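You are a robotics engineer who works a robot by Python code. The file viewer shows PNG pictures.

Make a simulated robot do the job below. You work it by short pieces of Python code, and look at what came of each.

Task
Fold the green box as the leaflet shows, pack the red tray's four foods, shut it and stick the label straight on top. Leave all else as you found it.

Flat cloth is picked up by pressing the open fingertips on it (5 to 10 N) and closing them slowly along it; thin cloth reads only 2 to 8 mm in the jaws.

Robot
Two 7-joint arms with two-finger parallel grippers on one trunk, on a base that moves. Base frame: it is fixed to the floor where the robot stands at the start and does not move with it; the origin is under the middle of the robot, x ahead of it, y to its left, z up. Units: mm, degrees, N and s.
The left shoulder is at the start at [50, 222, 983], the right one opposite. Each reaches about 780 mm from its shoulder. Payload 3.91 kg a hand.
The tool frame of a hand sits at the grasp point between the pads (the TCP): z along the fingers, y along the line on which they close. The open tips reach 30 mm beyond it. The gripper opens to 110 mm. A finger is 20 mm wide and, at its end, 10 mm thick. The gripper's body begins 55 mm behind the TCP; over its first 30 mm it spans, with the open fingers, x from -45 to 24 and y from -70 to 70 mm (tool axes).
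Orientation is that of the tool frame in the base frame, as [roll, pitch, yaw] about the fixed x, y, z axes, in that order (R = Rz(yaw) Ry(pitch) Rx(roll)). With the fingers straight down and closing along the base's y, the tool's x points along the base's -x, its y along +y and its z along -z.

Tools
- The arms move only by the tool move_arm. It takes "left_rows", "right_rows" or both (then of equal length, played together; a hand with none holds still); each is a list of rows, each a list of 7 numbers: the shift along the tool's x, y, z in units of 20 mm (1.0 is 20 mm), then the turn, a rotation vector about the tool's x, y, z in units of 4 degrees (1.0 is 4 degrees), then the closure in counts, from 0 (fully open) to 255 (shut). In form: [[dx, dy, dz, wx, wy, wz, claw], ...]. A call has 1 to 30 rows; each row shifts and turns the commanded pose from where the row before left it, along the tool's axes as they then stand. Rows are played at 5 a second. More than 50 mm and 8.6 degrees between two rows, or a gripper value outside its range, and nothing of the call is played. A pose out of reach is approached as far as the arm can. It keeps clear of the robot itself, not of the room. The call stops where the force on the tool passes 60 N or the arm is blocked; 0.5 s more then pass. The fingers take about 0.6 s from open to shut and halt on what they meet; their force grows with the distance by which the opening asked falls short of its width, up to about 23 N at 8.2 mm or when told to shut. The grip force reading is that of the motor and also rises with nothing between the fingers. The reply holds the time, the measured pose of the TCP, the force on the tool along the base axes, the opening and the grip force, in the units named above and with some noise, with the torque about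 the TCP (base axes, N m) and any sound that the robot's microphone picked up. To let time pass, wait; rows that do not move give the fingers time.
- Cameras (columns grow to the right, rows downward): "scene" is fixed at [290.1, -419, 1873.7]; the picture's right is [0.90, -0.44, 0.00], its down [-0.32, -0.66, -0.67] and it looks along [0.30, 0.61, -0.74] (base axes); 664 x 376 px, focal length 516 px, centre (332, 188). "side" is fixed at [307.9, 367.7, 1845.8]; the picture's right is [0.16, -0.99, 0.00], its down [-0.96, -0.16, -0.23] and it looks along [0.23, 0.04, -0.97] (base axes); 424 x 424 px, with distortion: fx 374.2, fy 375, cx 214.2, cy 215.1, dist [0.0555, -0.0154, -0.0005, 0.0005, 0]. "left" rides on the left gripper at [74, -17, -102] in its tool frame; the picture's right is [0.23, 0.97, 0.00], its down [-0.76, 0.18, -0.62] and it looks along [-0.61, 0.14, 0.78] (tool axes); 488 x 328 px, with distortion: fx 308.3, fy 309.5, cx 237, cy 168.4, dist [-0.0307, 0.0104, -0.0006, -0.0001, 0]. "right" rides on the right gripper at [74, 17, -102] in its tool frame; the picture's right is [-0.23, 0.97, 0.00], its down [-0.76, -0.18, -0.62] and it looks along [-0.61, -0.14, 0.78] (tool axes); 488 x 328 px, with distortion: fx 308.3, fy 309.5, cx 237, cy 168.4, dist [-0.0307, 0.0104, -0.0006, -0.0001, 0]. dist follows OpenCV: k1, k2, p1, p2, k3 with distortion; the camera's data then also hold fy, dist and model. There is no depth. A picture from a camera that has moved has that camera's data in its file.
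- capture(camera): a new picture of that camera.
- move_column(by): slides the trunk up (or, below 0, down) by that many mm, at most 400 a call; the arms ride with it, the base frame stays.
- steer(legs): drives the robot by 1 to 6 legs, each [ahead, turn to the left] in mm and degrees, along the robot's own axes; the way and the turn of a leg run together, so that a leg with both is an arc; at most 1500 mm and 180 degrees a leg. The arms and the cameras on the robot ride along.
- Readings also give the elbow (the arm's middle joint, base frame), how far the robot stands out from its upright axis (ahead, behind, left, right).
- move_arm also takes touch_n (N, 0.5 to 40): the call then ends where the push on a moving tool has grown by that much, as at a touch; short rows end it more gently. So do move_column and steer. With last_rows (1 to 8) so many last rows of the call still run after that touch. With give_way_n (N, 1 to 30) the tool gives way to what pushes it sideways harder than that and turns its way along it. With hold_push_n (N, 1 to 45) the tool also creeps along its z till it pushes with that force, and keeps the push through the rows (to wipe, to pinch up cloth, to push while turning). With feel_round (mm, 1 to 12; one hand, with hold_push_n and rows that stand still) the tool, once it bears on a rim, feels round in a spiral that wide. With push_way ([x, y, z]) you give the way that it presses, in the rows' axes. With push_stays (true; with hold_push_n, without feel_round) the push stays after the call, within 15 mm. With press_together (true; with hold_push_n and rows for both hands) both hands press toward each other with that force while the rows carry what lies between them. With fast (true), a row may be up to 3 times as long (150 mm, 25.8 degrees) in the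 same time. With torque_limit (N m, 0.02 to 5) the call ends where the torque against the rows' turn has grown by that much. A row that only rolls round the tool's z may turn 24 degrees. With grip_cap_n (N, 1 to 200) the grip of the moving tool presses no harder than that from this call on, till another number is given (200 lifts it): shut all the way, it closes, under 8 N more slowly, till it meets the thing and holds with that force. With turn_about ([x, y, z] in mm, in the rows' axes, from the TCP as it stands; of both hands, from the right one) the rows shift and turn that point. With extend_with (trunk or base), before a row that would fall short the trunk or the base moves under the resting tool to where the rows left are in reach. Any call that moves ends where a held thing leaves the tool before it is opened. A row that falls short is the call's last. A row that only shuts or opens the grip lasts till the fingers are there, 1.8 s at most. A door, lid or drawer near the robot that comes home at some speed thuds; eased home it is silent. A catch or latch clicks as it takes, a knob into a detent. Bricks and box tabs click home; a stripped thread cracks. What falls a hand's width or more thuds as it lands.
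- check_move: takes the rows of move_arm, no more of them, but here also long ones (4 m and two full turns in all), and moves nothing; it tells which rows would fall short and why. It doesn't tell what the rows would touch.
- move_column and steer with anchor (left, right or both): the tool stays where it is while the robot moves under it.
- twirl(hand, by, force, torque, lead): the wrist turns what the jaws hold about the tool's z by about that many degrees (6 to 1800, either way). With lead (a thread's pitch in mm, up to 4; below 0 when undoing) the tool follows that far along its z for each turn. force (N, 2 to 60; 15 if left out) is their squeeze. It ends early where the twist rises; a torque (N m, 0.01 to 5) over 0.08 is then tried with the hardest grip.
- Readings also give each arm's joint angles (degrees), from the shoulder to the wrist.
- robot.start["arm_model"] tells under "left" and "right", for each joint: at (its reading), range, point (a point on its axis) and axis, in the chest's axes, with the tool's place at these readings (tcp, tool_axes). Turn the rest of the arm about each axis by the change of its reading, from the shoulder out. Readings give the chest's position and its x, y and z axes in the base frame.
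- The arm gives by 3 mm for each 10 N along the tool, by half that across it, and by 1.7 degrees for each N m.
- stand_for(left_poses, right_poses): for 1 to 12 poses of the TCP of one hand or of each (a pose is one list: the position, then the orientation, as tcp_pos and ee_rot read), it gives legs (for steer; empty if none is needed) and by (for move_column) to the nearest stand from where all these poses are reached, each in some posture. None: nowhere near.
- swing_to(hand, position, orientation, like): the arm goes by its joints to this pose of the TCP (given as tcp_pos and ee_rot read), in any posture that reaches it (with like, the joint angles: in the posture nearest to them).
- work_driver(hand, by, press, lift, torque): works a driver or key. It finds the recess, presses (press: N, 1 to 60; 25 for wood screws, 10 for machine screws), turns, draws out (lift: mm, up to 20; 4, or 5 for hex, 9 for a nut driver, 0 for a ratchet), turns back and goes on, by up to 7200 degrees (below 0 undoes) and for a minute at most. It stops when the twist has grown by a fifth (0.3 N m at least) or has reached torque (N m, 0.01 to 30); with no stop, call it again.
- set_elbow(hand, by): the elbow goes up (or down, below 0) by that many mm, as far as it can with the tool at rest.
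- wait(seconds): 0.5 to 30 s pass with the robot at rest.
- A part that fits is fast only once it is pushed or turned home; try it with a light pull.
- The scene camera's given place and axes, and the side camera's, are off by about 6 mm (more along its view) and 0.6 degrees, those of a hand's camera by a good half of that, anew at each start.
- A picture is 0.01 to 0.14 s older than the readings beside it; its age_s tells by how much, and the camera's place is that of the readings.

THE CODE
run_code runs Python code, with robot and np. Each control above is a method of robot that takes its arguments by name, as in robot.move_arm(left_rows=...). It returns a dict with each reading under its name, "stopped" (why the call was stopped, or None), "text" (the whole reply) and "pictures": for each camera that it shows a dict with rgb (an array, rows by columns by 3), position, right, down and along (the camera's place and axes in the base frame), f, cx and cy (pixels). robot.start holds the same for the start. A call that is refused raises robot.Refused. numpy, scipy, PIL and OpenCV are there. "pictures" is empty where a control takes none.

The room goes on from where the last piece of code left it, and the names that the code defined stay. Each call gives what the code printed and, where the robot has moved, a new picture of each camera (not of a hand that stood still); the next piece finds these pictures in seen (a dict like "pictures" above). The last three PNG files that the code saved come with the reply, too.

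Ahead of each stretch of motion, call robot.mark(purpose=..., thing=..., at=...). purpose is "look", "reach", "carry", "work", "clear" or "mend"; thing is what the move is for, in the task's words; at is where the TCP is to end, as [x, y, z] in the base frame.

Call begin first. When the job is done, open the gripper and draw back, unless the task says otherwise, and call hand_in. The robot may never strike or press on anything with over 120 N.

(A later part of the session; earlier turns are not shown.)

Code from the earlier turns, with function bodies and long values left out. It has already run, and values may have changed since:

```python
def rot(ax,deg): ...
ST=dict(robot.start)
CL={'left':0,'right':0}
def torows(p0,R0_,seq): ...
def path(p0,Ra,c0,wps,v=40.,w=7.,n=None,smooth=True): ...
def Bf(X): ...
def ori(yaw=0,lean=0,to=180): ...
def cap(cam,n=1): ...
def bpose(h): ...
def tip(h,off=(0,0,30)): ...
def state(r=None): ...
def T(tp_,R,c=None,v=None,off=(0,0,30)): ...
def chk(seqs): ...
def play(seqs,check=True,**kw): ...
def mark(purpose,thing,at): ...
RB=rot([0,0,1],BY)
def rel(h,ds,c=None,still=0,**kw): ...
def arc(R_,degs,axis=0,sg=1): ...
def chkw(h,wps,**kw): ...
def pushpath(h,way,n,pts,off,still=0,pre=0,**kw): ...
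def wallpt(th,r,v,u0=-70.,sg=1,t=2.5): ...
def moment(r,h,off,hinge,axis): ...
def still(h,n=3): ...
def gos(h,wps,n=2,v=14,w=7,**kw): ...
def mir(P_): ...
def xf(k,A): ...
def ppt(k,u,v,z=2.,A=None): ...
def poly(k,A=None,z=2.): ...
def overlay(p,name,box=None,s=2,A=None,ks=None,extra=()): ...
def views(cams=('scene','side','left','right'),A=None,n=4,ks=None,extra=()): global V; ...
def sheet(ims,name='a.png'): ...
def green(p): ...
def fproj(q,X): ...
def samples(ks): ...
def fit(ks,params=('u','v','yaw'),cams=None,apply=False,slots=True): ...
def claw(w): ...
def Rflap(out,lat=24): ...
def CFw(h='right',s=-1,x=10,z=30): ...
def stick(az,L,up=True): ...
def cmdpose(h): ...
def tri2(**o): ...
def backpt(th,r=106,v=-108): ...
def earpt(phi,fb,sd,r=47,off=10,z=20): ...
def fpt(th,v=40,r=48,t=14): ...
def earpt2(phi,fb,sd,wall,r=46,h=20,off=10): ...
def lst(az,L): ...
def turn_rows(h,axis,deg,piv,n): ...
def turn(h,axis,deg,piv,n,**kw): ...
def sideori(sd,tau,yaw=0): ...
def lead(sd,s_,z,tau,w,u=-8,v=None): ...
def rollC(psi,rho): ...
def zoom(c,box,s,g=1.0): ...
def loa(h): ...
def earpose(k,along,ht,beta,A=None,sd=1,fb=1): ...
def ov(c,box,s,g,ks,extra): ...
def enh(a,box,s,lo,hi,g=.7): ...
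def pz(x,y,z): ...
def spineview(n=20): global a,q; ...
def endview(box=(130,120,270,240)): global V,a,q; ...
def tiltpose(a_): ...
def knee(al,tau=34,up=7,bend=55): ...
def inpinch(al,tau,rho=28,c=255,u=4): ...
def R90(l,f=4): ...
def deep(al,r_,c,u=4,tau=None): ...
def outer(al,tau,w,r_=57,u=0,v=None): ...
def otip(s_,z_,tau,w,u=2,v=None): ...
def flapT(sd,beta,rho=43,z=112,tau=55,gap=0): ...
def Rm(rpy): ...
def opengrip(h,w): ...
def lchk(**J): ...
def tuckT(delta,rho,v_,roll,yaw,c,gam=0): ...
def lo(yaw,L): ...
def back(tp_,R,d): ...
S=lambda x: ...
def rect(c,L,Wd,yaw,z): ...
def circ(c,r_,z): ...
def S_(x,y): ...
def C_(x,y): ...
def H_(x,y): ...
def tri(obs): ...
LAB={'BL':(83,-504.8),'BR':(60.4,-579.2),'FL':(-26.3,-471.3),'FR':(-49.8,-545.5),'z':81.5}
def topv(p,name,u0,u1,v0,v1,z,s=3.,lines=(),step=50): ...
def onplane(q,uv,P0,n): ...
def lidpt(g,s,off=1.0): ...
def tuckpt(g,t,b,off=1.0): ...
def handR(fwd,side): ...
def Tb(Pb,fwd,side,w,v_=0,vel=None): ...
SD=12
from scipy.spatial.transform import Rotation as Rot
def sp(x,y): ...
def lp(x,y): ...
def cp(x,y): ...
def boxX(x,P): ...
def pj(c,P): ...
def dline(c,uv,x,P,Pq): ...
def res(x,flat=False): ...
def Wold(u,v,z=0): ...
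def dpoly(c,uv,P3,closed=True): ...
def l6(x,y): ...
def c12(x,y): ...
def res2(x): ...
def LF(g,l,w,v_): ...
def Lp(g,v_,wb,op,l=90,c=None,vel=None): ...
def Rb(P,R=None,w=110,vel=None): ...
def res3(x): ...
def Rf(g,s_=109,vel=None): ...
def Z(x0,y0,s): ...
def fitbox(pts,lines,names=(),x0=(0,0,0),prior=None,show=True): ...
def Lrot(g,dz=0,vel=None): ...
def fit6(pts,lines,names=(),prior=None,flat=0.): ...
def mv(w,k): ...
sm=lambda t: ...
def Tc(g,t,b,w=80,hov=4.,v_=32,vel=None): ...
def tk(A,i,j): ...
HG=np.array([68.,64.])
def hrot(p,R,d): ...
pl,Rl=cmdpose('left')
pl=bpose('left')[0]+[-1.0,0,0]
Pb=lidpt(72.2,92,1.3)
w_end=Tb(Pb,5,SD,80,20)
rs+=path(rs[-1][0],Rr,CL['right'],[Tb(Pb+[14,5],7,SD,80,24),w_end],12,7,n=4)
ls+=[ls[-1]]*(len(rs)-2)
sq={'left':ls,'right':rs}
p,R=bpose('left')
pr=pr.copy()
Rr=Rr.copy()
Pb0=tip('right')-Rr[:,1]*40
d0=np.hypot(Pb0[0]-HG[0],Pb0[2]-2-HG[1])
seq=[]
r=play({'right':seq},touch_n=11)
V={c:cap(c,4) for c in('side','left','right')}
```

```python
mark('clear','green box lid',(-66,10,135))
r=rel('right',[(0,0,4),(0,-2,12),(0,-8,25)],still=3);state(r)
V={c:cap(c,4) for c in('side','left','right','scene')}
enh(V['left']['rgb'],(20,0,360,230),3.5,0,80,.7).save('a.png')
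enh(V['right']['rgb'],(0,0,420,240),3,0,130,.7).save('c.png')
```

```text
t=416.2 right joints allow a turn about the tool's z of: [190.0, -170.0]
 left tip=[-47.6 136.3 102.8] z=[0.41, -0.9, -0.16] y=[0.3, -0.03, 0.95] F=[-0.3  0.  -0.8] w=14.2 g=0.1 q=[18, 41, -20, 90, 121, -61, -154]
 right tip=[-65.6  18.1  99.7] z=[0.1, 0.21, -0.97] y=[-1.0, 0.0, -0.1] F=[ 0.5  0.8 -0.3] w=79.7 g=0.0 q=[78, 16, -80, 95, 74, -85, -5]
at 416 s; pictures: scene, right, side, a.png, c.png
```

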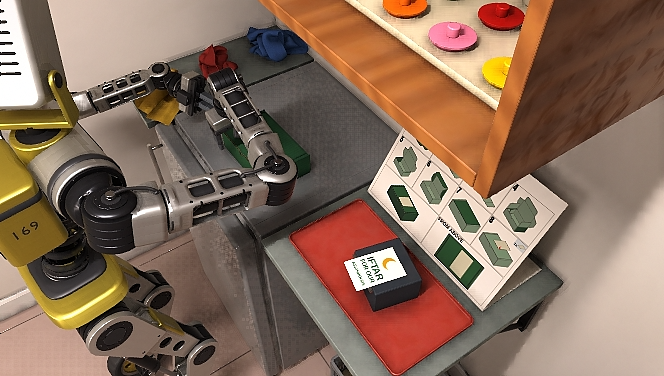

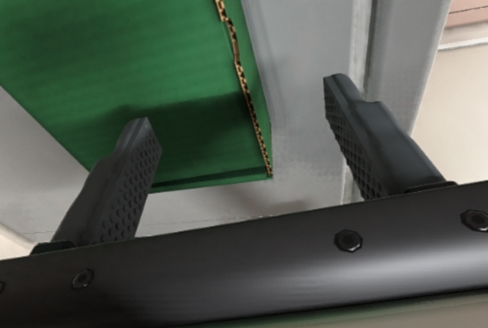

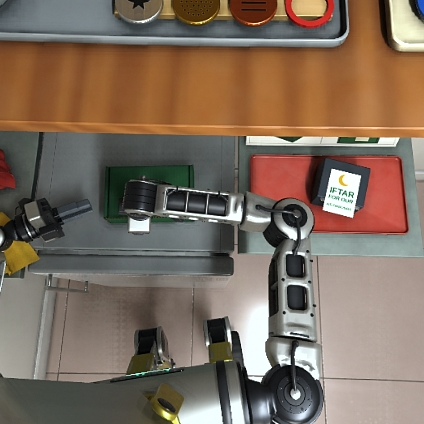

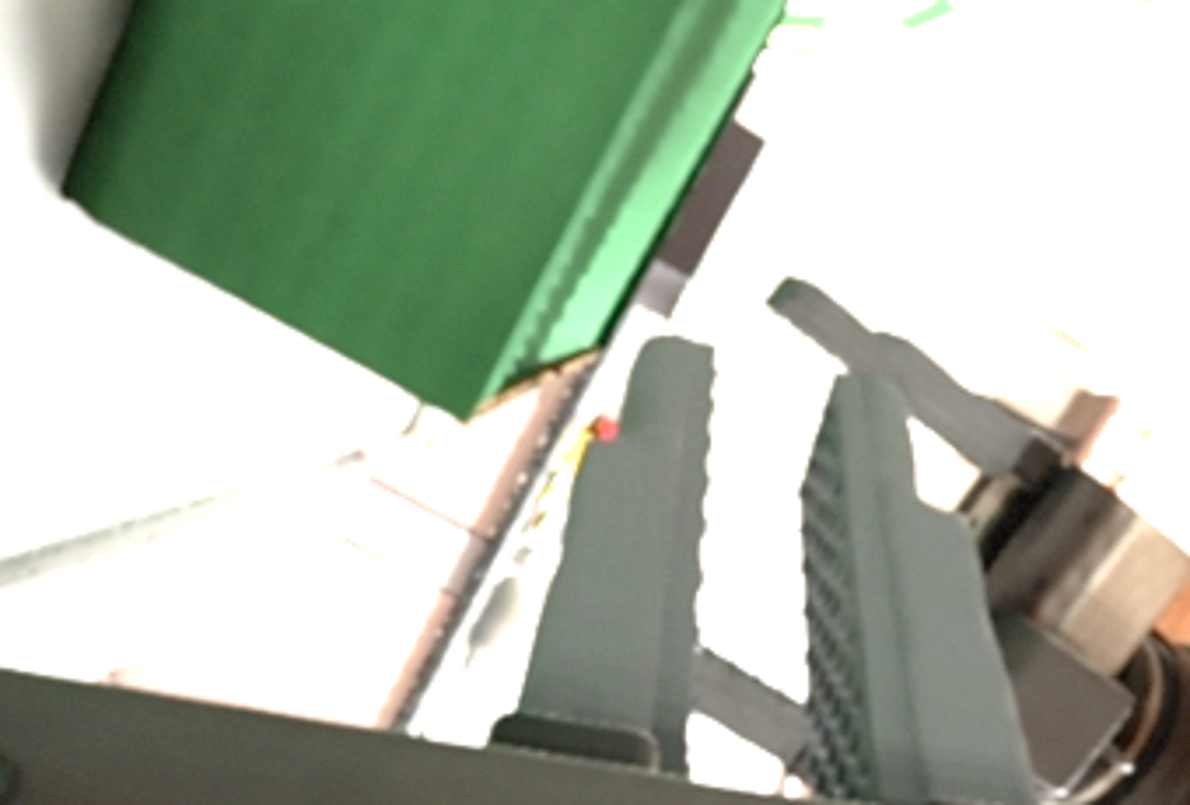

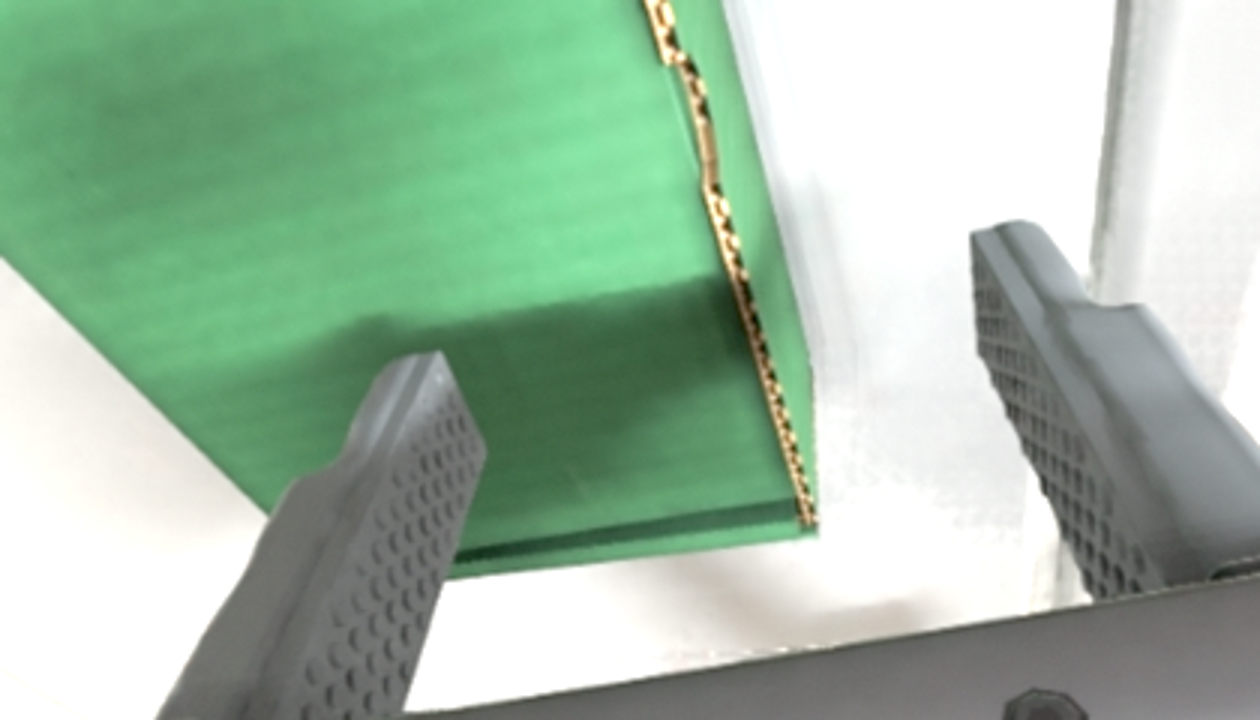

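```python
LB={k:Bf(Wold(*LAB[k],81.0)) for k in('BL','BR','FL','FR')};print({k:v.round(1) for k,v in LB.items()})
e=(LB['BL']+LB['BR']-LB['FL']-LB['FR']);LY=np.degrees(np.arctan2(e[1],e[0]));LC=np.mean(list(LB.values()),0);print(LY,LC,np.linalg.norm(e)/2,np.linalg.norm(LB['FL']-LB['FR']))
def hor(phi,up):
    z=np.array([np.cos(np.radians(phi)),np.sin(np.radians(phi)),0]);y=np.array([0,0,up*1.]);return np.c_[np.cross(y,z),y,z]
def labT(C,yaw,tilt,phi,up,g=(-42,-20),d=0,c=None,vel=None):
    """label centre C, label yaw, tilt (far end down); tip at label coords g, backed off by d"""
    RL_=rot([0,0,1],yaw)@rot([0,1,0],tilt);R=RL_@hor(phi,up)
    return T(np.array(C)+RL_@[g[0],g[1],0]-R[:,2]*d,R,c,vel)
for up in(1,-1):
  for phi in(0,20,35,50,65,80):
    a=[labT(LC+[0,0,60],LY,0,phi,up,d=50),labT(LC,LY,0,phi,up,d=40),labT(LC,LY,0,phi,up),labT(LC+[-20,0,40],LY,0,phi,up),labT((0,-18,110),0,7,phi,up),labT((0,-18,72),0,7,phi,up),labT((0,-18,72),0,7,phi,up,d=45)]
    print(up,phi,hor(phi,up)[:,0].round(1),lchk(right=a)[:200])
print(bpose('right')[1].round(2),Bf(ST['chest position']))
```

```text
{'BL': array([  61.6, -472. ,   81. ]), 'BR': array([  42.1, -547.3,   81. ]), 'FL': array([ -49. , -443.1,   81. ]), 'FR': array([ -69.4, -518.2,   81. ])}
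-14.62609761108212 [  -3.7 -495.1   81. ] 114.77814469662769 77.83244824621669
1 0 [0. 1. 0.] right hand would fall short: row 1, 2, 3, 4, 5 (row 1: joint 3, 6 at its end (1 is at the shoulder); short by 155.0 mm and 55.0 degrees; another posture of the arm reaches the last pose; with extend_w
1 20 [-0.3  0.9  0. ] every row is in reach
1 35 [-0.6  0.8  0. ] every row is in reach
1 50 [-0.8  0.6  0. ] every row is in reach
1 65 [-0.9  0.4  0. ] every row is in reach
1 80 [-1.   0.2  0. ] every row is in reach
-1 0 [ 0. -1.  0.] right hand would fall short: row 1, 2, 3, 4, 5 (row 1: joint 4 at its end (1 is at the shoulder); short by 271.0 mm and 48.0 degrees; another posture of the arm reaches the last pose; with extend_with
-1 20 [ 0.3 -0.9  0. ] right hand would fall short: row 1, 2, 3, 4, 5 (row 1: joint 4 at its end (1 is at the shoulder); short by 307.0 mm and 49.0 degrees; another posture of the arm reaches the last pose; with extend_with
-1 35 [ 0.6 -0.8  0. ] right hand would fall short: row 1, 2 (row 1: joint 4 at its end (1 is at the shoulder); short by 315.0 mm and 49.0 degrees; another posture of the arm reaches the last pose; with extend_with the robo
-1 50 [ 0.8 -0.6  0. ] every row is in reach
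-1 65 [ 0.9 -0.4  0. ] every row is in reach
-1 80 [ 1.  -0.2  0. ] right hand would fall short: row 1, 2, 3, 4, 5, 6, 7 (row 1: joint 1, 7 at its end (1 is at the shoulder); short by 44.0 mm and 7.0 degrees; another posture of the arm reaches the last pose; with exte
[[ 0.  -1.   0.1]
 [-1.   0.   0.2]
 [-0.2 -0.1 -1. ]] [-500.9  -80.1  337.1]
at 416 s; pictures: scene, side
```

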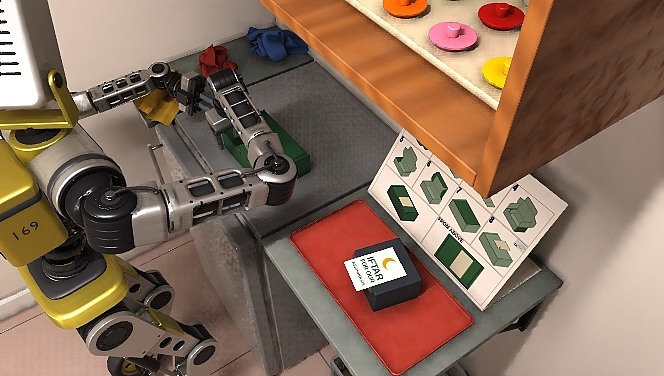

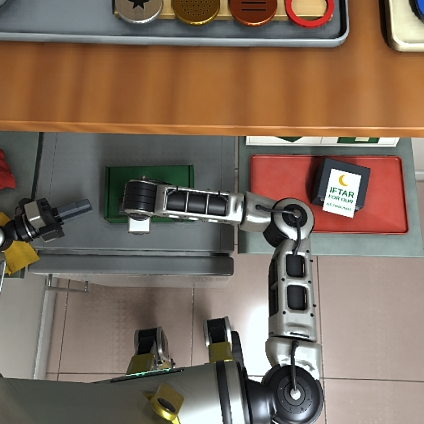

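```python
AM=robot.start['arm_model']['right'];print(AM if len(str(AM))<2500 else str(AM)[:2500]);print(ST['chest axes'],ST['chest position'],ST['right_joint angles'])
```

```text
{'at': [111.89, 6.44, -75.57, 77.4, -71.22, 110.19, -102.84], 'range': [[-66.0, 170.0], [-23.0, 147.0], [-147.0, 147.0], [2.0, 144.0], [-164.0, 164.0], [-115.0, 115.0], [-172.0, 172.0]], 'point': [[50.0, -157.8, 0.0], [50.0, -222.2, 0.0], [132.3, -232.3, 33.1], [324.6, -236.4, 115.7], [361.8, -158.5, 153.6], [402.7, 20.7, 221.4], [402.7, 20.7, 166.4]], 'axis': [[0.0, -1.0, 0.0], [0.3728, 0.0, -0.9279], [0.9221, -0.1122, 0.3704], [-0.387, -0.2476, 0.8882], [0.2089, 0.9147, 0.346], [-0.9749, 0.2227, -0.0001], [0.0003, 0.0008, -1.0]], 'slides': [False, False, False, False, False, False, False], 'tcp': [402.7, 20.8, 31.4], 'tool_axes': [[-1.0, 0.0004, -0.0003], [0.0004, 1.0, 0.0008], [0.0003, 0.0008, -1.0]]}
[[0.9548, 0.2971, 0.0], [-0.2971, 0.9548, 0.0], [0.0, 0.0, 1.0]] [74.1, 421.0, 1188.1] [77.5, 15.9, -79.5, 95.2, 73.9, -85.3, -4.7]
at 416 s; pictures: none, as the robot has not moved
```

```python
def FK(q,h='right'):
    M=robot.start['arm_model'][h];CA=np.array(ST['chest axes']).T;CP=np.array(ST['chest position'])
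    R=np.eye(3);t=np.zeros(3);P=[];AX=[]
    for i in range(7):
        a=np.array(M['axis'][i]);p=np.array(M['point'][i]);P.append(Bf(CP+CA@(R@p+t)));AX.append(RB.T@CA@R@a)
        Ri=rot(a,q[i]-M['at'][i]);t=t+R@(p-Ri@p);R=R@Ri
    return Bf(CP+CA@(R@np.array(M['tcp'])+t)),RB.T@CA@R@np.array(M['tool_axes']).T,np.array(P),np.array(AX)
def track(seq,q,h='right'):
    rg=np.array(robot.start['arm_model'][h]['range']);mid=rg.mean(1);half=(rg[:,1]-rg[:,0])/2;out=[];q=np.array(q,float)
    for w in seq:
        for it in range(12):
            p,R,P,AX=FK(q,h);e=np.r_[(w[0]-p)/300,Rot.from_matrix(w[1]@R.T).as_rotvec()]
            J=np.vstack([np.cross(AX,p-P).T/300,AX.T]);Jp=J.T@np.linalg.inv(J@J.T+1e-4*np.eye(6))
            x=(q-mid)/half;q=q+np.degrees(Jp@e+(np.eye(7)-Jp@J)@(-.02*x**5));q=np.clip(q,rg[:,0],rg[:,1])
        out.append((q.copy(),np.linalg.norm(e)*300,P[3],P[5]))
    return out
p,R,P,_=FK(ST['right_joint angles']);print(p,bpose('right')[0],P[3],Bf(ST['right_elbow']))
for up,phi in[(-1,50),(-1,62),(1,35),(1,50)]:
    a=[labT(LC+[0,0,60],LY,0,phi,up,d=50),labT(LC,LY,0,phi,up),labT(LC+[-20,0,40],LY,0,phi,up),labT((0,-18,110),0,7,phi,up),labT((0,-18,72),0,7,phi,up),labT((0,-18,72),0,7,phi,up,d=45)]
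    seq=path(*cmdpose('right'),0,a,40,7);o=track(seq,ST['right_joint angles']);print(up,phi,len(seq))
    for i in list(range(0,len(o),5))+[len(o)-1]: print('   ',i,o[i][0].round().astype(int),round(o[i][1],1),'tcp',seq[i][0].round(),'elb',o[i][2].round(),'wr',o[i][3].round())
```

```text
[-68.8  12.3 128.5] [-68.5  11.8 128.9] [-126.7 -311.7  277.5] [-127.4 -312.   278. ]
-1 50 54
    0 [ 77  26 -80 107  72 -84  -4] 0.0 tcp [-74. -37. 130.] elb [-135. -364.  279.] wr [-102.  -79.  313.]
    5 [ 71  77 -79 137  64 -63 -24] 0.0 tcp [ -95. -244.  136.] elb [-293. -562.  312.] wr [-171. -300.  300.]
    10 [ 61 113 -84 133  85 -21 -73] 0.0 tcp [-107. -393.  139.] elb [-459. -584.  386.] wr [-223. -465.  271.]
    15 [ 103  127 -117  116  130  -33 -144] 0.0 tcp [-113. -489.  140.] elb [-538. -562.  291.] wr [-256. -577.  229.]
    20 [ 136  140 -125   99  131  -57 -163] 0.0 tcp [-114. -540.  141.] elb [-531. -516.  174.] wr [-270. -641.  180.]
    25 [ 156  147 -127   88  126  -71 -172] 10.6 tcp [-102. -541.  123.] elb [-480. -479.  113.] wr [-252. -655.  133.]
    30 [ 154  147 -131   92  127  -67 -172] 11.1 tcp [ -94. -519.  121.] elb [-485. -479.  114.] wr [-242. -634.  133.]
    35 [ 147  147 -142  107  128  -52 -172] 6.5 tcp [ -87. -427.  121.] elb [-510. -481.  125.] wr [-230. -550.  131.]
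    40 [ 149  147 -147  128  102  -29 -154] 154.3 tcp [ -75. -265.  120.] elb [-501. -478.  119.] wr [-224. -457.  195.]
    45 [ 151  147 -147  144   22  -23  -86] 393.7 tcp [ -65. -116.  119.] elb [-494. -477.  115.] wr [-250. -404.  252.]
    50 [ 150  146 -147  144    2  -27  -68] 488.2 tcp [-61. -61. 105.] elb [-499. -482.  121.] wr [-252. -404.  248.]
    53 [ 145  138 -147  144  -12  -19  -52] 460.7 tcp [-90. -95.  83.] elb [-490. -518.  155.] wr [-246. -402.  257.]
-1 62 57
    0 [ 77  26 -80 106  73 -84  -5] 0.0 tcp [-72. -37. 130.] elb [-135. -365.  279.] wr [-100.  -80.  313.]
    5 [ 70  76 -77 134  69 -62 -29] 0.0 tcp [ -87. -243.  135.] elb [-292. -561.  311.] wr [-157. -306.  301.]
    10 [ 64 110 -84 128 102 -27 -90] 0.0 tcp [ -97. -392.  139.] elb [-447. -587.  375.] wr [-200. -476.  274.]
    15 [ 101  120 -115  109  138  -41 -148] 0.0 tcp [-101. -490.  140.] elb [-507. -575.  305.] wr [-227. -595.  236.]
    20 [ 135  130 -128   90  136  -65 -165] 0.0 tcp [-103. -545.  141.] elb [-499. -546.  202.] wr [-238. -668.  192.]
    25 [ 162  139 -127   75  127  -88 -172] 5.8 tcp [-104. -563.  141.] elb [-444. -504.  129.] wr [-233. -701.  144.]
    30 [ 170  147 -130   75  118  -89 -172] 18.5 tcp [ -80. -526.  102.] elb [-421. -470.   97.] wr [-211. -667.  103.]
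    35 [ 162  147 -134   88  124  -80 -171] 0.0 tcp [ -87. -483.  121.] elb [-451. -474.  103.] wr [-208. -629.  123.]
    40 [ 157  147 -147  109  121  -59 -167] 40.2 tcp [ -77. -347.  121.] elb [-472. -474.  106.] wr [-190. -519.  148.]
    45 [ 159  147 -147  129   96  -38 -148] 241.9 tcp [ -65. -188.  120.] elb [-464. -472.  104.] wr [-205. -450.  229.]
    50 [ 158  145 -147  144   50  -24 -109] 423.4 tcp [-57. -78. 118.] elb [-466. -479.  110.] wr [-240. -402.  272.]
    55 [ 151  126 -147  144  -41  -10  -18] 520.1 tcp [-62. -77.  79.] elb [-438. -549.  186.] wr [-226. -391.  302.]
    56 [  95   55 -147  144  -80  -67   48] 447.0 tcp [ -77. -104.   81.] elb [-303. -562.  393.] wr [-178. -313.  316.]
1 35 48
    0 [ 75  26 -78 105  75 -83  -2] 0.0 tcp [-74. -32. 130.] elb [-137. -366.  271.] wr [-92. -84. 312.]
    5 [ 59  75 -66 126  93 -56 -11] 0.0 tcp [ -98. -217.  135.] elb [-292. -559.  295.] wr [-123. -325.  290.]
    10 [ 53 104 -77 118 148 -40 -57] 0.0 tcp [-112. -355.  138.] elb [-412. -589.  371.] wr [-166. -498.  251.]
    15 [  94  114 -117  104  164  -54  -60] 0.0 tcp [-120. -450.  140.] elb [-477. -584.  322.] wr [-213. -602.  206.]
    20 [ 119  129 -130   98  159  -57  -38] 0.0 tcp [-124. -507.  141.] elb [-525. -554.  241.] wr [-259. -637.  167.]
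    25 [ 129  144 -130  103  151  -46  -14] 0.0 tcp [-124. -530.  141.] elb [-559. -505.  182.] wr [-294. -615.  144.]
    30 [ 138  147 -138  104  144  -37   -6] 2.0 tcp [ -93. -514.  113.] elb [-541. -486.  147.] wr [-270. -581.  114.]
    35 [ 135  147 -147  121  134  -21    1] 19.7 tcp [ -90. -399.  121.] elb [-549. -487.  153.] wr [-261. -487.  135.]
    40 [  77   57 -129  132  129   69   32] 0.0 tcp [ -74. -165.  120.] elb [-216. -505.  285.] wr [-237. -261.  133.]
    45 [  64   39 -111  122  139   66   21] 0.0 tcp [-66. -55. 101.] elb [-180. -431.  223.] wr [-221. -164.  120.]
    47 [  56   44 -111  126  130   67   20] 0.0 tcp [-103.  -81.   85.] elb [-208. -456.  204.] wr [-257. -190.  104.]
1 50 49
    0 [ 75  27 -77 105  76 -83  -3] 0.0 tcp [-73. -37. 130.] elb [-138. -369.  272.] wr [-89. -88. 312.]
    5 [ 59  76 -65 122 100 -61 -19] 0.0 tcp [ -93. -239.  135.] elb [-296. -562.  299.] wr [-107. -344.  293.]
    10 [ 52 100 -73 108 147 -54 -57] 0.0 tcp [-105. -383.  138.] elb [-398. -589.  364.] wr [-136. -528.  258.]
    15 [  82  105 -108   90  164  -67  -61] 16.7 tcp [-111. -477.  140.] elb [-431. -590.  340.] wr [-176. -640.  215.]
    20 [ 123  117 -135   82  161  -73  -39] 0.0 tcp [-114. -529.  141.] elb [-473. -575.  259.] wr [-219. -684.  174.]
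    25 [ 135  134 -132   87  152  -66  -12] 0.0 tcp [-115. -549.  141.] elb [-510. -535.  190.] wr [-260. -672.  146.]
    30 [ 146  141 -137   90  142  -59   -4] 0.0 tcp [ -90. -521.  113.] elb [-502. -504.  144.] wr [-245. -631.  113.]
    35 [ 143  144 -145  109  135  -46    3] 0.0 tcp [ -86. -417.  121.] elb [-517. -493.  140.] wr [-232. -539.  126.]
    40 [ 150  147 -147  138   71  -21   52] 262.7 tcp [ -70. -195.  120.] elb [-499. -478.  118.] wr [-238. -424.  229.]
    45 [ 151  147 -147  144    7  -28  109] 477.4 tcp [-61. -62. 118.] elb [-495. -477.  116.] wr [-251. -404.  251.]
    48 [ 144  142 -147  144   -2  -17  117] 452.6 tcp [-90. -95.  83.] elb [-499. -505.  144.] wr [-250. -403.  250.]
at 416 s; pictures: none, as the robot has not moved
```

```python
RG=np.array(robot.start['arm_model']['right']['range']);MID=RG.mean(1);HALF=(RG[:,1]-RG[:,0])/2
def ik(w,q0,h='right',n=40):
    rg=np.array(robot.start['arm_model'][h]['range']);q=np.array(q0,float)
    for it in range(n):
        p,R,P,AX=FK(q,h);e=np.r_[(w[0]-p)/300,Rot.from_matrix(w[1]@R.T).as_rotvec()]
        if np.linalg.norm(e)<1e-3: return q,P
        J=np.vstack([np.cross(AX,p-P).T/300,AX.T]);dq=np.degrees(J.T@np.linalg.solve(J@J.T+1e-3*np.eye(6),e));q=np.clip(q+dq*min(1,30/abs(dq).max()),rg[:,0],rg[:,1])
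    return None
rng=np.random.default_rng(0);qn=np.array(ST['right_joint angles'])
def sols(w,n=90):
    o=[]
    for i in range(n):
        s=ik(w,np.clip(qn+rng.normal(size=7)*[35,30,50,20,70,60,80],RG[:,0],RG[:,1]))
        if s: o.append((s[0],(HALF-abs(s[0]-MID)).min(),s[1][3]))
    return o
for up,phi in[(-1,50),(-1,65),(1,30),(1,50)]:
    G=[s for s in sols(labT(LC,LY,0,phi,up)) if s[1]>8 and s[2][2]>90];Pp=[s for s in sols(labT((0,-18,72),0,7,phi,up)) if s[1]>8 and s[2][2]>90]
    c=sorted([(np.abs(g[0]-qn).sum()+np.abs(g[0]-p[0]).sum(),i,j) for i,g in enumerate(G) for j,p in enumerate(Pp)])
    print(up,phi,len(G),len(Pp))
    seen_=set()
    for d,i,j in c:
        k=(G[i][0][5]>0,Pp[j][0][5]>0,G[i][0][2]>0)
        if k in seen_: continue
        seen_.add(k);print('   ',round(d),G[i][0].round().astype(int),G[i][2].round(),'->',Pp[j][0].round().astype(int),Pp[j][2].round())
        if len(seen_)>2: break
```

```text
-1 50 19 43
    619 [  76   93 -135   83   54   68  -67] [-379. -588.  324.] -> [  81   37 -134  115  123   58 -130] [-155. -422.  285.]
    705 [  7  92 -70  83  58  71 -69] [-366. -586.  331.] -> [  9  36 -45 115 -15 -12 -38] [-341. -447.   94.]
    732 [  53   92 -113   83 -124  -69  112] [-374. -587.  327.] -> [  64   45 -113  115  -60  -45   39] [-194. -459.  234.]
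-1 65 24 51
    594 [ 29  86 -85  66  38  80 -53] [-353. -581.  301.] -> [ 31  48 -66 107  37   9 -73] [-272. -481.  158.]
    732 [  74   84 -136   66 -135  -83  124] [-336. -578.  311.] -> [  84   40 -135  107  -83  -46   74] [-160. -436.  297.]
    821 [ 20  86 -75  66  37  80 -52] [-355. -581.  299.] -> [  13   38  -42  107  115  -14 -162] [-324. -454.  105.]
1 30 20 18
    618 [  53   96 -116  101   83   62   87] [-390. -589.  338.] -> [  55   36 -105  118  137   70   17] [-194. -421.  188.]
    626 [-34  26  39 101 134 -35  -5] [-528. -454.  112.] -> [ 19  34 -66 118 133  48  -7] [-304. -428.   97.]
    652 [  52   96 -115  101  -97  -63  -93] [-389. -589.  339.] -> [  59   35 -110  118  -42  -72 -160] [-184. -415.  199.]
1 50 18 34
    600 [-27  37  38  83 139 -61  -7] [-479. -495.  127.] -> [ 17  42 -56 115 139  16  -6] [-312. -463.  117.]
    664 [  75   93 -135   83 -126  -68  -67] [-379. -588.  324.] -> [  80   38 -133  115  -57  -57 -131] [-157. -425.  282.]
    684 [  63   93 -123   83   55   69  113] [-376. -587.  326.] -> [  71   43 -121  115  121   49   43] [-179. -448.  252.]
at 416 s; pictures: none, as the robot has not moved
```

```python
PHI=30;GP=(-43,-10)
pre=labT(LC+[0,0,45],LY,0,PHI,1,GP,d=60)
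best=None
for j1 in(45,55,65,75):
  for j3 in(-95,-105,-115,-125):
    s=ik(pre,[j1,96,j3,101,83,62,87])
    if s:
        m=(HALF-abs(s[0]-MID)).min();print(s[0].round().astype(int),s[1][3].round(),round(m))
qpre=ik(pre,[55,96,-115,101,83,62,87])[0]
HP=np.array([[0,40,30],[0,-40,30],[0,55,30],[0,-55,30],[20,70,-55],[20,-70,-55],[-45,0,-55],[95,17,-102],[74,40,-102],[74,-5,-102]])
for t in np.linspace(0,1,13):
    p,R,P,_=FK(qn+(qpre-qn)*t);X=p+HP@R.T;print(round(t,2),'tip',(p+30*R[:,2]).round(),'low',X[np.argmin(X[:,2])].round(),'elb',P[3].round(),'wr',P[5].round())
```

```text
[  36  108 -105  112   80   68   88] [-423. -585.  394.] 32
[  41  109 -109  112   78   66   89] [-431. -585.  391.] 32
[  46  109 -112  112   77   64   89] [-439. -586.  388.] 32
[  51  110 -116  112   76   62   90] [-447. -586.  384.] 31
[  43  109 -110  112   78   65   89] [-433. -585.  390.] 32
[  47  109 -113  112   77   64   89] [-441. -586.  387.] 32
[  52  110 -116  112   75   62   90] [-449. -585.  383.] 31
[  57  111 -120  112   74   60   90] [-457. -585.  378.] 27
[  50  110 -115  112   76   63   89] [-444. -586.  385.] 32
[  54  111 -118  112   75   61   90] [-452. -585.  381.] 29
[  59  111 -121  112   73   59   91] [-460. -585.  377.] 26
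[  63  113 -123  112   71   58   91] [-468. -584.  372.] 24
[  57  111 -120  112   74   60   90] [-457. -585.  378.] 27
[  62  112 -123  112   72   58   91] [-466. -585.  373.] 24
[  66  113 -125  112   70   56   92] [-473. -584.  369.] 22
[  69  114 -127  112   69   55   93] [-481. -583.  364.] 20
0.0 tip [-66.  19.  99.] low [-121.   19.   94.] elb [-127. -312.  278.] wr [-87. -28. 313.]
0.08 tip [-43.  -0.  72.] low [-96.  12.  71.] elb [-134. -352.  269.] wr [-66. -72. 279.]
0.17 tip [-23. -25.  49.] low [ 27. -49.  45.] elb [-147. -392.  263.] wr [ -53. -120.  245.]
0.25 tip [ -6. -57.  29.] low [ 37. -89.  19.] elb [-165. -430.  259.] wr [ -47. -171.  213.]
0.33 tip [  7. -94.  15.] low [  42. -133.   -3.] elb [-188. -465.  259.] wr [ -51. -223.  184.]
0.42 tip [  14. -137.    5.] low [  40. -179.  -20.] elb [-215. -497.  263.] wr [ -62. -276.  158.]
0.5 tip [  17. -185.    2.] low [  34. -227.  -30.] elb [-245. -526.  270.] wr [ -81. -329.  137.]
0.58 tip [  14. -237.    4.] low [  22. -276.  -34.] elb [-277. -549.  281.] wr [-108. -379.  120.]
0.67 tip [   4. -293.   14.] low [   5. -325.  -31.] elb [-312. -568.  295.] wr [-141. -427.  110.]
0.75 tip [ -12. -350.   30.] low [ -15. -375.  -18.] elb [-347. -581.  313.] wr [-180. -471.  105.]
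0.83 tip [ -36. -406.   55.] low [ -41. -423.    2.] elb [-382. -588.  334.] wr [-223. -510.  106.]
0.92 tip [ -67. -460.   87.] low [-158. -484.   26.] elb [-416. -590.  358.] wr [-269. -542.  113.]
1.0 tip [-106. -510.  126.] low [-193. -513.   56.] elb [-449. -585.  383.] wr [-318. -568.  126.]
at 416 s; pictures: none, as the robot has not moved
```

```python
from scipy.interpolate import CubicSpline
p0,Rc=cmdpose('right');t0=tip('right');tpre=pre[0]+pre[1][:,2]*30
print('turn',np.degrees(np.linalg.norm(Rot.from_matrix(pre[1]@Rc.T).as_rotvec())),np.degrees(Rot.from_matrix(pre[1]@Rc.T).as_rotvec()).round())
later=[labT(LC,LY,0,PHI,1,GP,d=35),labT(LC,LY,0,PHI,1,GP),labT(LC+[-20,0,40],LY,0,PHI,1,GP),labT((0,-18,110),0,7,PHI,1,GP),labT((0,-18,70),0,7,PHI,1,GP),labT((-40,-18,70),0,7,PHI,1,GP)]
cs=CubicSpline([0,.25,.6,1],[t0,(-66,-110,150),(-80,-340,165),tpre],bc_type='natural')
def mk(Rf_,n):
    return [(cs(t)-Rf_(t)[:,2]*30,Rf_(t),claw(np.interp(t,[0,1],[80,32]))) for t in np.linspace(0,1,n+1)[1:]]
rv=Rot.from_matrix(pre[1]@Rc.T).as_rotvec()
cands={'slerp':lambda t:Rot.from_rotvec(rv*t).as_matrix()@Rc,'fk':lambda t:FK(qn+(qpre-qn)*t)[1] if t<1 else pre[1]}
SEQ={}
for k,Rf_ in cands.items():
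    for n in range(16,31):
        sq=mk(Rf_,n);rows=np.array(torows(p0,Rc,sq))
        if np.linalg.norm(rows[:,3:6],axis=1).max()*4<8.5 and np.linalg.norm(rows[:,:3],axis=1).max()*20<48: break
    SEQ[k]=sq
    print(k,n,robot.check_move(right_rows=torows(p0,Rc,sq+[(w[0],w[1],200) for w in later][:30-n]))['text'][:300])
    o=track(sq,qn)
    for i in range(0,n,3):
        X=sq[i][0]+HP@sq[i][1].T;print('  ',i,o[i][0].round().astype(int),round(o[i][1]),'low',X[np.argmin(X[:,2])].round(),'elb',o[i][2].round(),'wr',o[i][3].round())
```

```text
turn 161.52897895482562 [ 118.   29. -107.]
slerp 20 right hand would fall short: row 20, 24, 25, 26 (row 20: joint 2, 5 at its end (1 is at the shoulder); short by 6.0 mm and 3.0 degrees; another posture of the arm reaches the last pose; with extend_with the robot looks for a place from which the rows are in reach)
   0 [ 76  24 -77 102  75 -82   0] 0 low [-120.    0.  107.] elb [-133. -353.  273.] wr [-86. -71. 320.]
   3 [ 68  48 -66 119  80 -68   9] 0 low [ -15. -102.  138.] elb [-189. -468.  264.] wr [ -98. -201.  324.]
   6 [ 53  76 -57 127  95 -44   5] 0 low [ -26. -205.  145.] elb [-300. -563.  293.] wr [-128. -332.  303.]
   9 [ 49 102 -71 126 157 -24 -48] 0 low [ -43. -311.  138.] elb [-401. -588.  370.] wr [-172. -449.  264.]
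   12 [ 103  117 -123  119  162  -34  -47] 0 low [-125. -462.  118.] elb [-493. -579.  300.] wr [-222. -530.  215.]
   15 [ 118  134 -133  114  159  -38  -35] 0 low [-160. -498.   85.] elb [-550. -539.  233.] wr [-270. -565.  169.]
   18 [ 125  147 -134  112  155  -34  -20] 2 low [-187. -511.   61.] elb [-580. -493.  187.] wr [-307. -570.  135.]
fk 22 right hand would fall short: row 22, 26, 27, 28 (row 22: joint 2, 5 at its end (1 is at the shoulder); short by 3.0 mm and 1.0 degrees; another posture of the arm reaches the last pose; with extend_with the robot looks for a place from which the rows are in reach)
   0 [ 77  22 -77 101  75 -83   2] 0 low [-120.    4.  106.] elb [-131. -346.  275.] wr [-87. -64. 320.]
   3 [ 72  42 -69 116  78 -75  18] 0 low [-17. -96. 134.] elb [-169. -442.  271.] wr [ -97. -170.  333.]
   6 [ 63  65 -61 127  84 -61  28] 0 low [ -31. -191.  142.] elb [-251. -533.  282.] wr [-122. -280.  330.]
   9 [ 52  93 -59 131 101 -36  24] 0 low [ -51. -288.  139.] elb [-366. -586.  344.] wr [-159. -388.  311.]
   12 [ 63 111 -82 129 141 -22  -7] 0 low [ -72. -373.  126.] elb [-451. -586.  380.] wr [-203. -476.  280.]
   15 [  90  122 -112  124  154  -24  -17] 0 low [ -90. -433.  109.] elb [-520. -573.  329.] wr [-249. -531.  237.]
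   18 [ 112  137 -128  119  152  -27  -13] 0 low [-187. -498.   88.] elb [-570. -534.  250.] wr [-290. -557.  185.]
   21 [ 126  147 -134  112  156  -31  -16] 23 low [-193. -513.   56.] elb [-578. -492.  184.] wr [-304. -570.  136.]
at 416 s; pictures: scene, side
```

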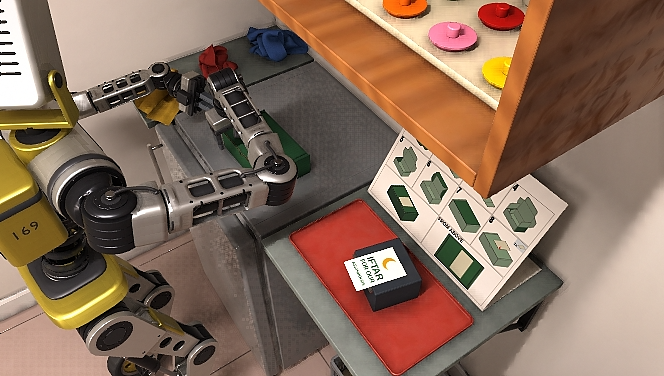

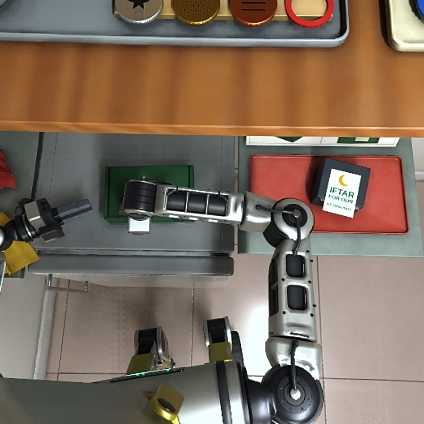

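```python
from scipy.optimize import minimize
pre=labT(LC+[0,0,50],LY,0,PHI,1,GP,d=55);qpre=ik(pre,[55,96,-115,101,83,62,87])[0]
def qp(t,b): return qn+(qpre-qn)*t+np.r_[b[:4],0,0,0]*np.sin(np.pi*t)+np.r_[b[4:8],0,0,0]*np.sin(2*np.pi*t)
ts=np.linspace(0,1,13)[1:-1]
def cost(b):
    c=0
    for t in ts:
        p,R,P,_=FK(qp(t,b));tp=p+30*R[:,2];ref=cs(t);c+=((tp-ref)**2*[1,.3,1]).sum()/100
    return c+.002*(b**2).sum()
b=minimize(cost,np.zeros(8),method='BFGS',options={'maxiter':25}).x;print(b.round(1))
for n in range(18,31):
    sq=[(*FK(qp(t,b))[:2],claw(np.interp(t,[0,1],[80,32]))) for t in np.linspace(0,1,n+1)[1:]];rows=np.array(torows(p0,Rc,sq))
    if np.linalg.norm(rows[:,3:6],axis=1).max()*4<8.55 and np.linalg.norm(rows[:,:3],axis=1).max()*20<48: break
print(n,np.linalg.norm(rows[:,3:6],axis=1).max()*4,robot.check_move(right_rows=torows(p0,Rc,sq+[(w[0],w[1],200) for w in later[1:]][:30-n]))['text'][:400])
for i,t in enumerate(np.linspace(0,1,n+1)[1:]):
    p,R,P,_=FK(qp(t,b));X=p+HP@R.T
    if i%2==0: print(i,qp(t,b).round().astype(int),'tip',(p+30*R[:,2]).round(),'low',X[np.argmin(X[:,2])].round(),'elb',P[3].round(),'wr',P[5].round())
```

```text
[  4.1  39.5   8.6  35.3 -10.6  -5.5  14.2   2.9]
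30 8.320488216689176 every row is in reach
0 [ 75  22 -77 100  74 -80  -2] tip [-63.   7. 103.] low [-117.   12.   99.] elb [-133. -344.  268.] wr [-83. -63. 311.]
2 [ 70  34 -72 110  74 -71   5] tip [-58. -23. 117.] low [ -4. -37. 117.] elb [-155. -407.  255.] wr [ -86. -131.  306.]
4 [ 66  47 -69 118  74 -61  11] tip [-56. -61. 133.] low [ -5. -82. 129.] elb [-188. -464.  256.] wr [-100. -193.  303.]
6 [ 64  59 -68 126  74 -51  17] tip [ -59. -101.  147.] low [ -12. -129.  140.] elb [-228. -512.  270.] wr [-121. -246.  300.]
8 [ 63  71 -70 132  74 -42  24] tip [ -66. -141.  156.] low [ -24. -174.  145.] elb [-274. -549.  292.] wr [-145. -291.  297.]
10 [ 64  83 -74 136  74 -32  30] tip [ -73. -181.  162.] low [ -36. -219.  145.] elb [-322. -574.  317.] wr [-168. -331.  291.]
12 [ 66  93 -81 138  75 -22  36] tip [ -77. -222.  165.] low [ -48. -263.  142.] elb [-371. -587.  339.] wr [-191. -368.  283.]
14 [ 69 103 -89 139  75 -12  43] tip [ -78. -265.  167.] low [ -58. -307.  137.] elb [-418. -590.  354.] wr [-213. -404.  272.]
16 [ 72 111 -97 138  75  -3  49] tip [ -78. -310.  168.] low [ -68. -349.  130.] elb [-457. -587.  362.] wr [-236. -435.  255.]
18 [  74  116 -105  136   75    7   55] tip [ -79. -355.  165.] low [ -76. -388.  121.] elb [-487. -581.  365.] wr [-258. -463.  235.]
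20 [  74  120 -111  133   75   17   62] tip [ -83. -397.  159.] low [-170. -449.  110.] elb [-504. -576.  367.] wr [-277. -486.  213.]
22 [  72  121 -115  129   75   26   68] tip [ -89. -435.  151.] low [-180. -469.   95.] elb [-509. -574.  371.] wr [-293. -507.  192.]
24 [  68  120 -117  125   75   36   74] tip [ -95. -466.  144.] low [-187. -486.   83.] elb [-502. -576.  377.] wr [-304. -526.  173.]
26 [  63  117 -117  120   75   46   80] tip [ -98. -489.  138.] low [-189. -500.   74.] elb [-486. -579.  383.] wr [-310. -544.  157.]
28 [  56  113 -116  115   75   56   87] tip [-100. -503.  134.] low [-188. -509.   65.] elb [-463. -583.  385.] wr [-312. -560.  140.]
at 416 s; pictures: scene, side
```

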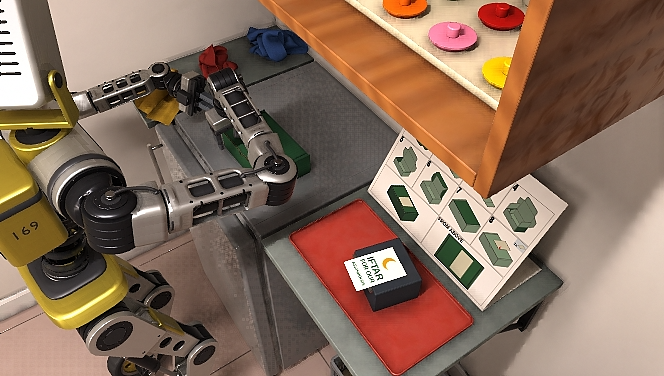

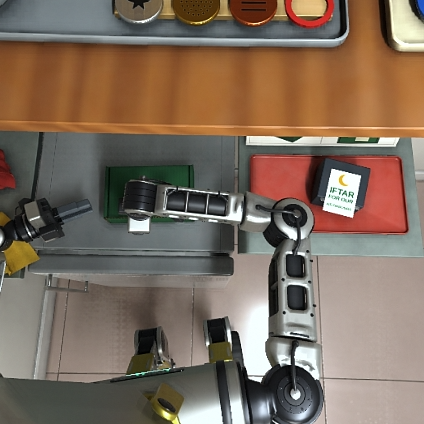

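```python
tt=np.linspace(0,1,201);PS=[FK(qp(t,b))[:2] for t in tt]
ds=[max(np.degrees(np.linalg.norm(Rot.from_matrix(b_[1]@a_[1].T).as_rotvec()))/8.3,np.linalg.norm(b_[0]-a_[0])/42) for a_,b_ in zip(PS[:-1],PS[1:])]
S=np.r_[0,np.cumsum(ds)];n=int(np.ceil(S[-1]));tn=np.interp(np.linspace(0,S[-1],n+1)[1:],S,tt)
sq=[(*FK(qp(t,b))[:2],claw(np.interp(t,[0,1],[80,32]))) for t in tn];rows=np.array(torows(p0,Rc,sq))
print(n,np.linalg.norm(rows[:,3:6],axis=1).max()*4,np.linalg.norm(rows[:,:3],axis=1).max()*20)
print(robot.check_move(right_rows=torows(p0,Rc,sq+[(w[0],w[1],200) for w in (later[1],later[3],later[4],later[5])][:30-n]))['text'][:400])
```

```text
21 8.05166374531661 34.62917563856429
every row is in reach
at 416 s; pictures: scene, side
```

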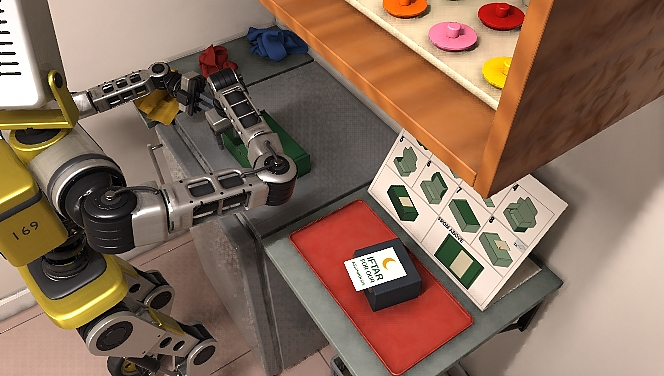

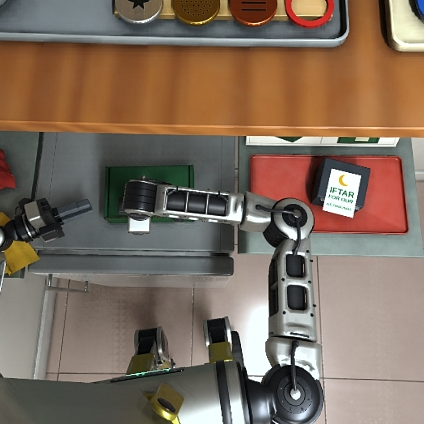

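```python
RP=ori(-90,22,90)
ls=path(*cmdpose('left'),CL['left'],[T((-20,140,135),rot([0,1,0],-40)@ori(-90,45,90),claw(8)),T((52,95,135),RP,255)],40,7,n=n)
sqs={'left':ls,'right':sq};print(len(ls),chk(sqs))
mark('reach','label',pre[0])
r=play(sqs,grip_cap_n=200);state(r);print(Bf(ST['right_elbow']),Bf(ST['left_elbow']))
```

```text
21 every row is in reach
t=421.1 left joints allow a turn about the tool's z of: [100.0, -240.0] | right joints allow a turn about the tool's z of: [80.0, -330.0]
 left tip=[ 53.3  96.1 135.8] z=[0.0, -0.38, -0.93] y=[1.0, 0.01, -0.0] F=[ 0.   0.3 -0.1] w=0.1 g=18.1 q=[77, 18, -59, 54, 84, -95, -65]
 right tip=[-101.1 -509.2  130.9] z=[0.96, 0.27, -0.0] y=[0.0, -0.0, 1.0] F=[-0.9 -0.3  0.4] w=32.1 g=0.1 q=[83, 120, -131, 113, 60, 45, 98]
[-516.6 -573.9  336.6] [-216.   265.2  280.4]
at 421 s; pictures: scene, right, left, side
```

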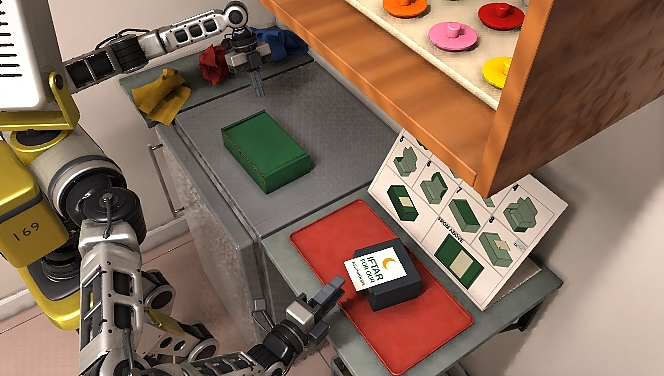

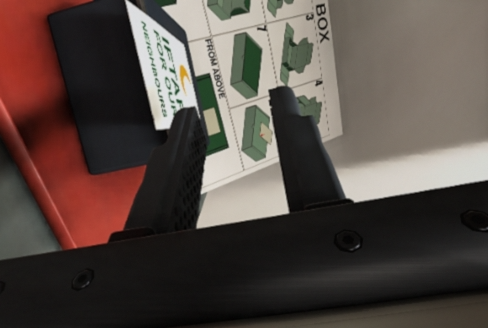

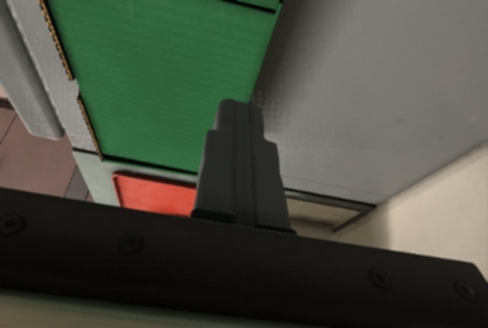

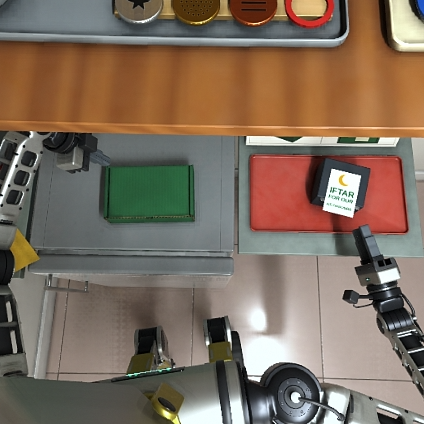

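```python
V={c:cap(c,6) for c in('scene','side','left','right')}
ex=[[LB[k] for k in('BL','BR','FR','FL','BL')]]
overlay(V['right'],'right',(100,0,300,180),6,ks=['front'],extra=ex).save('a.png')
enh(V['scene']['rgb'],(410,195,560,315),8,0,255,1).save('b.png')
enh(V['right']['rgb'],(225,90,295,175),11,0,170,1).rotate(-90,expand=True).save('c.png')
```

```text
at 421 s; pictures: a.png, b.png, c.png
```

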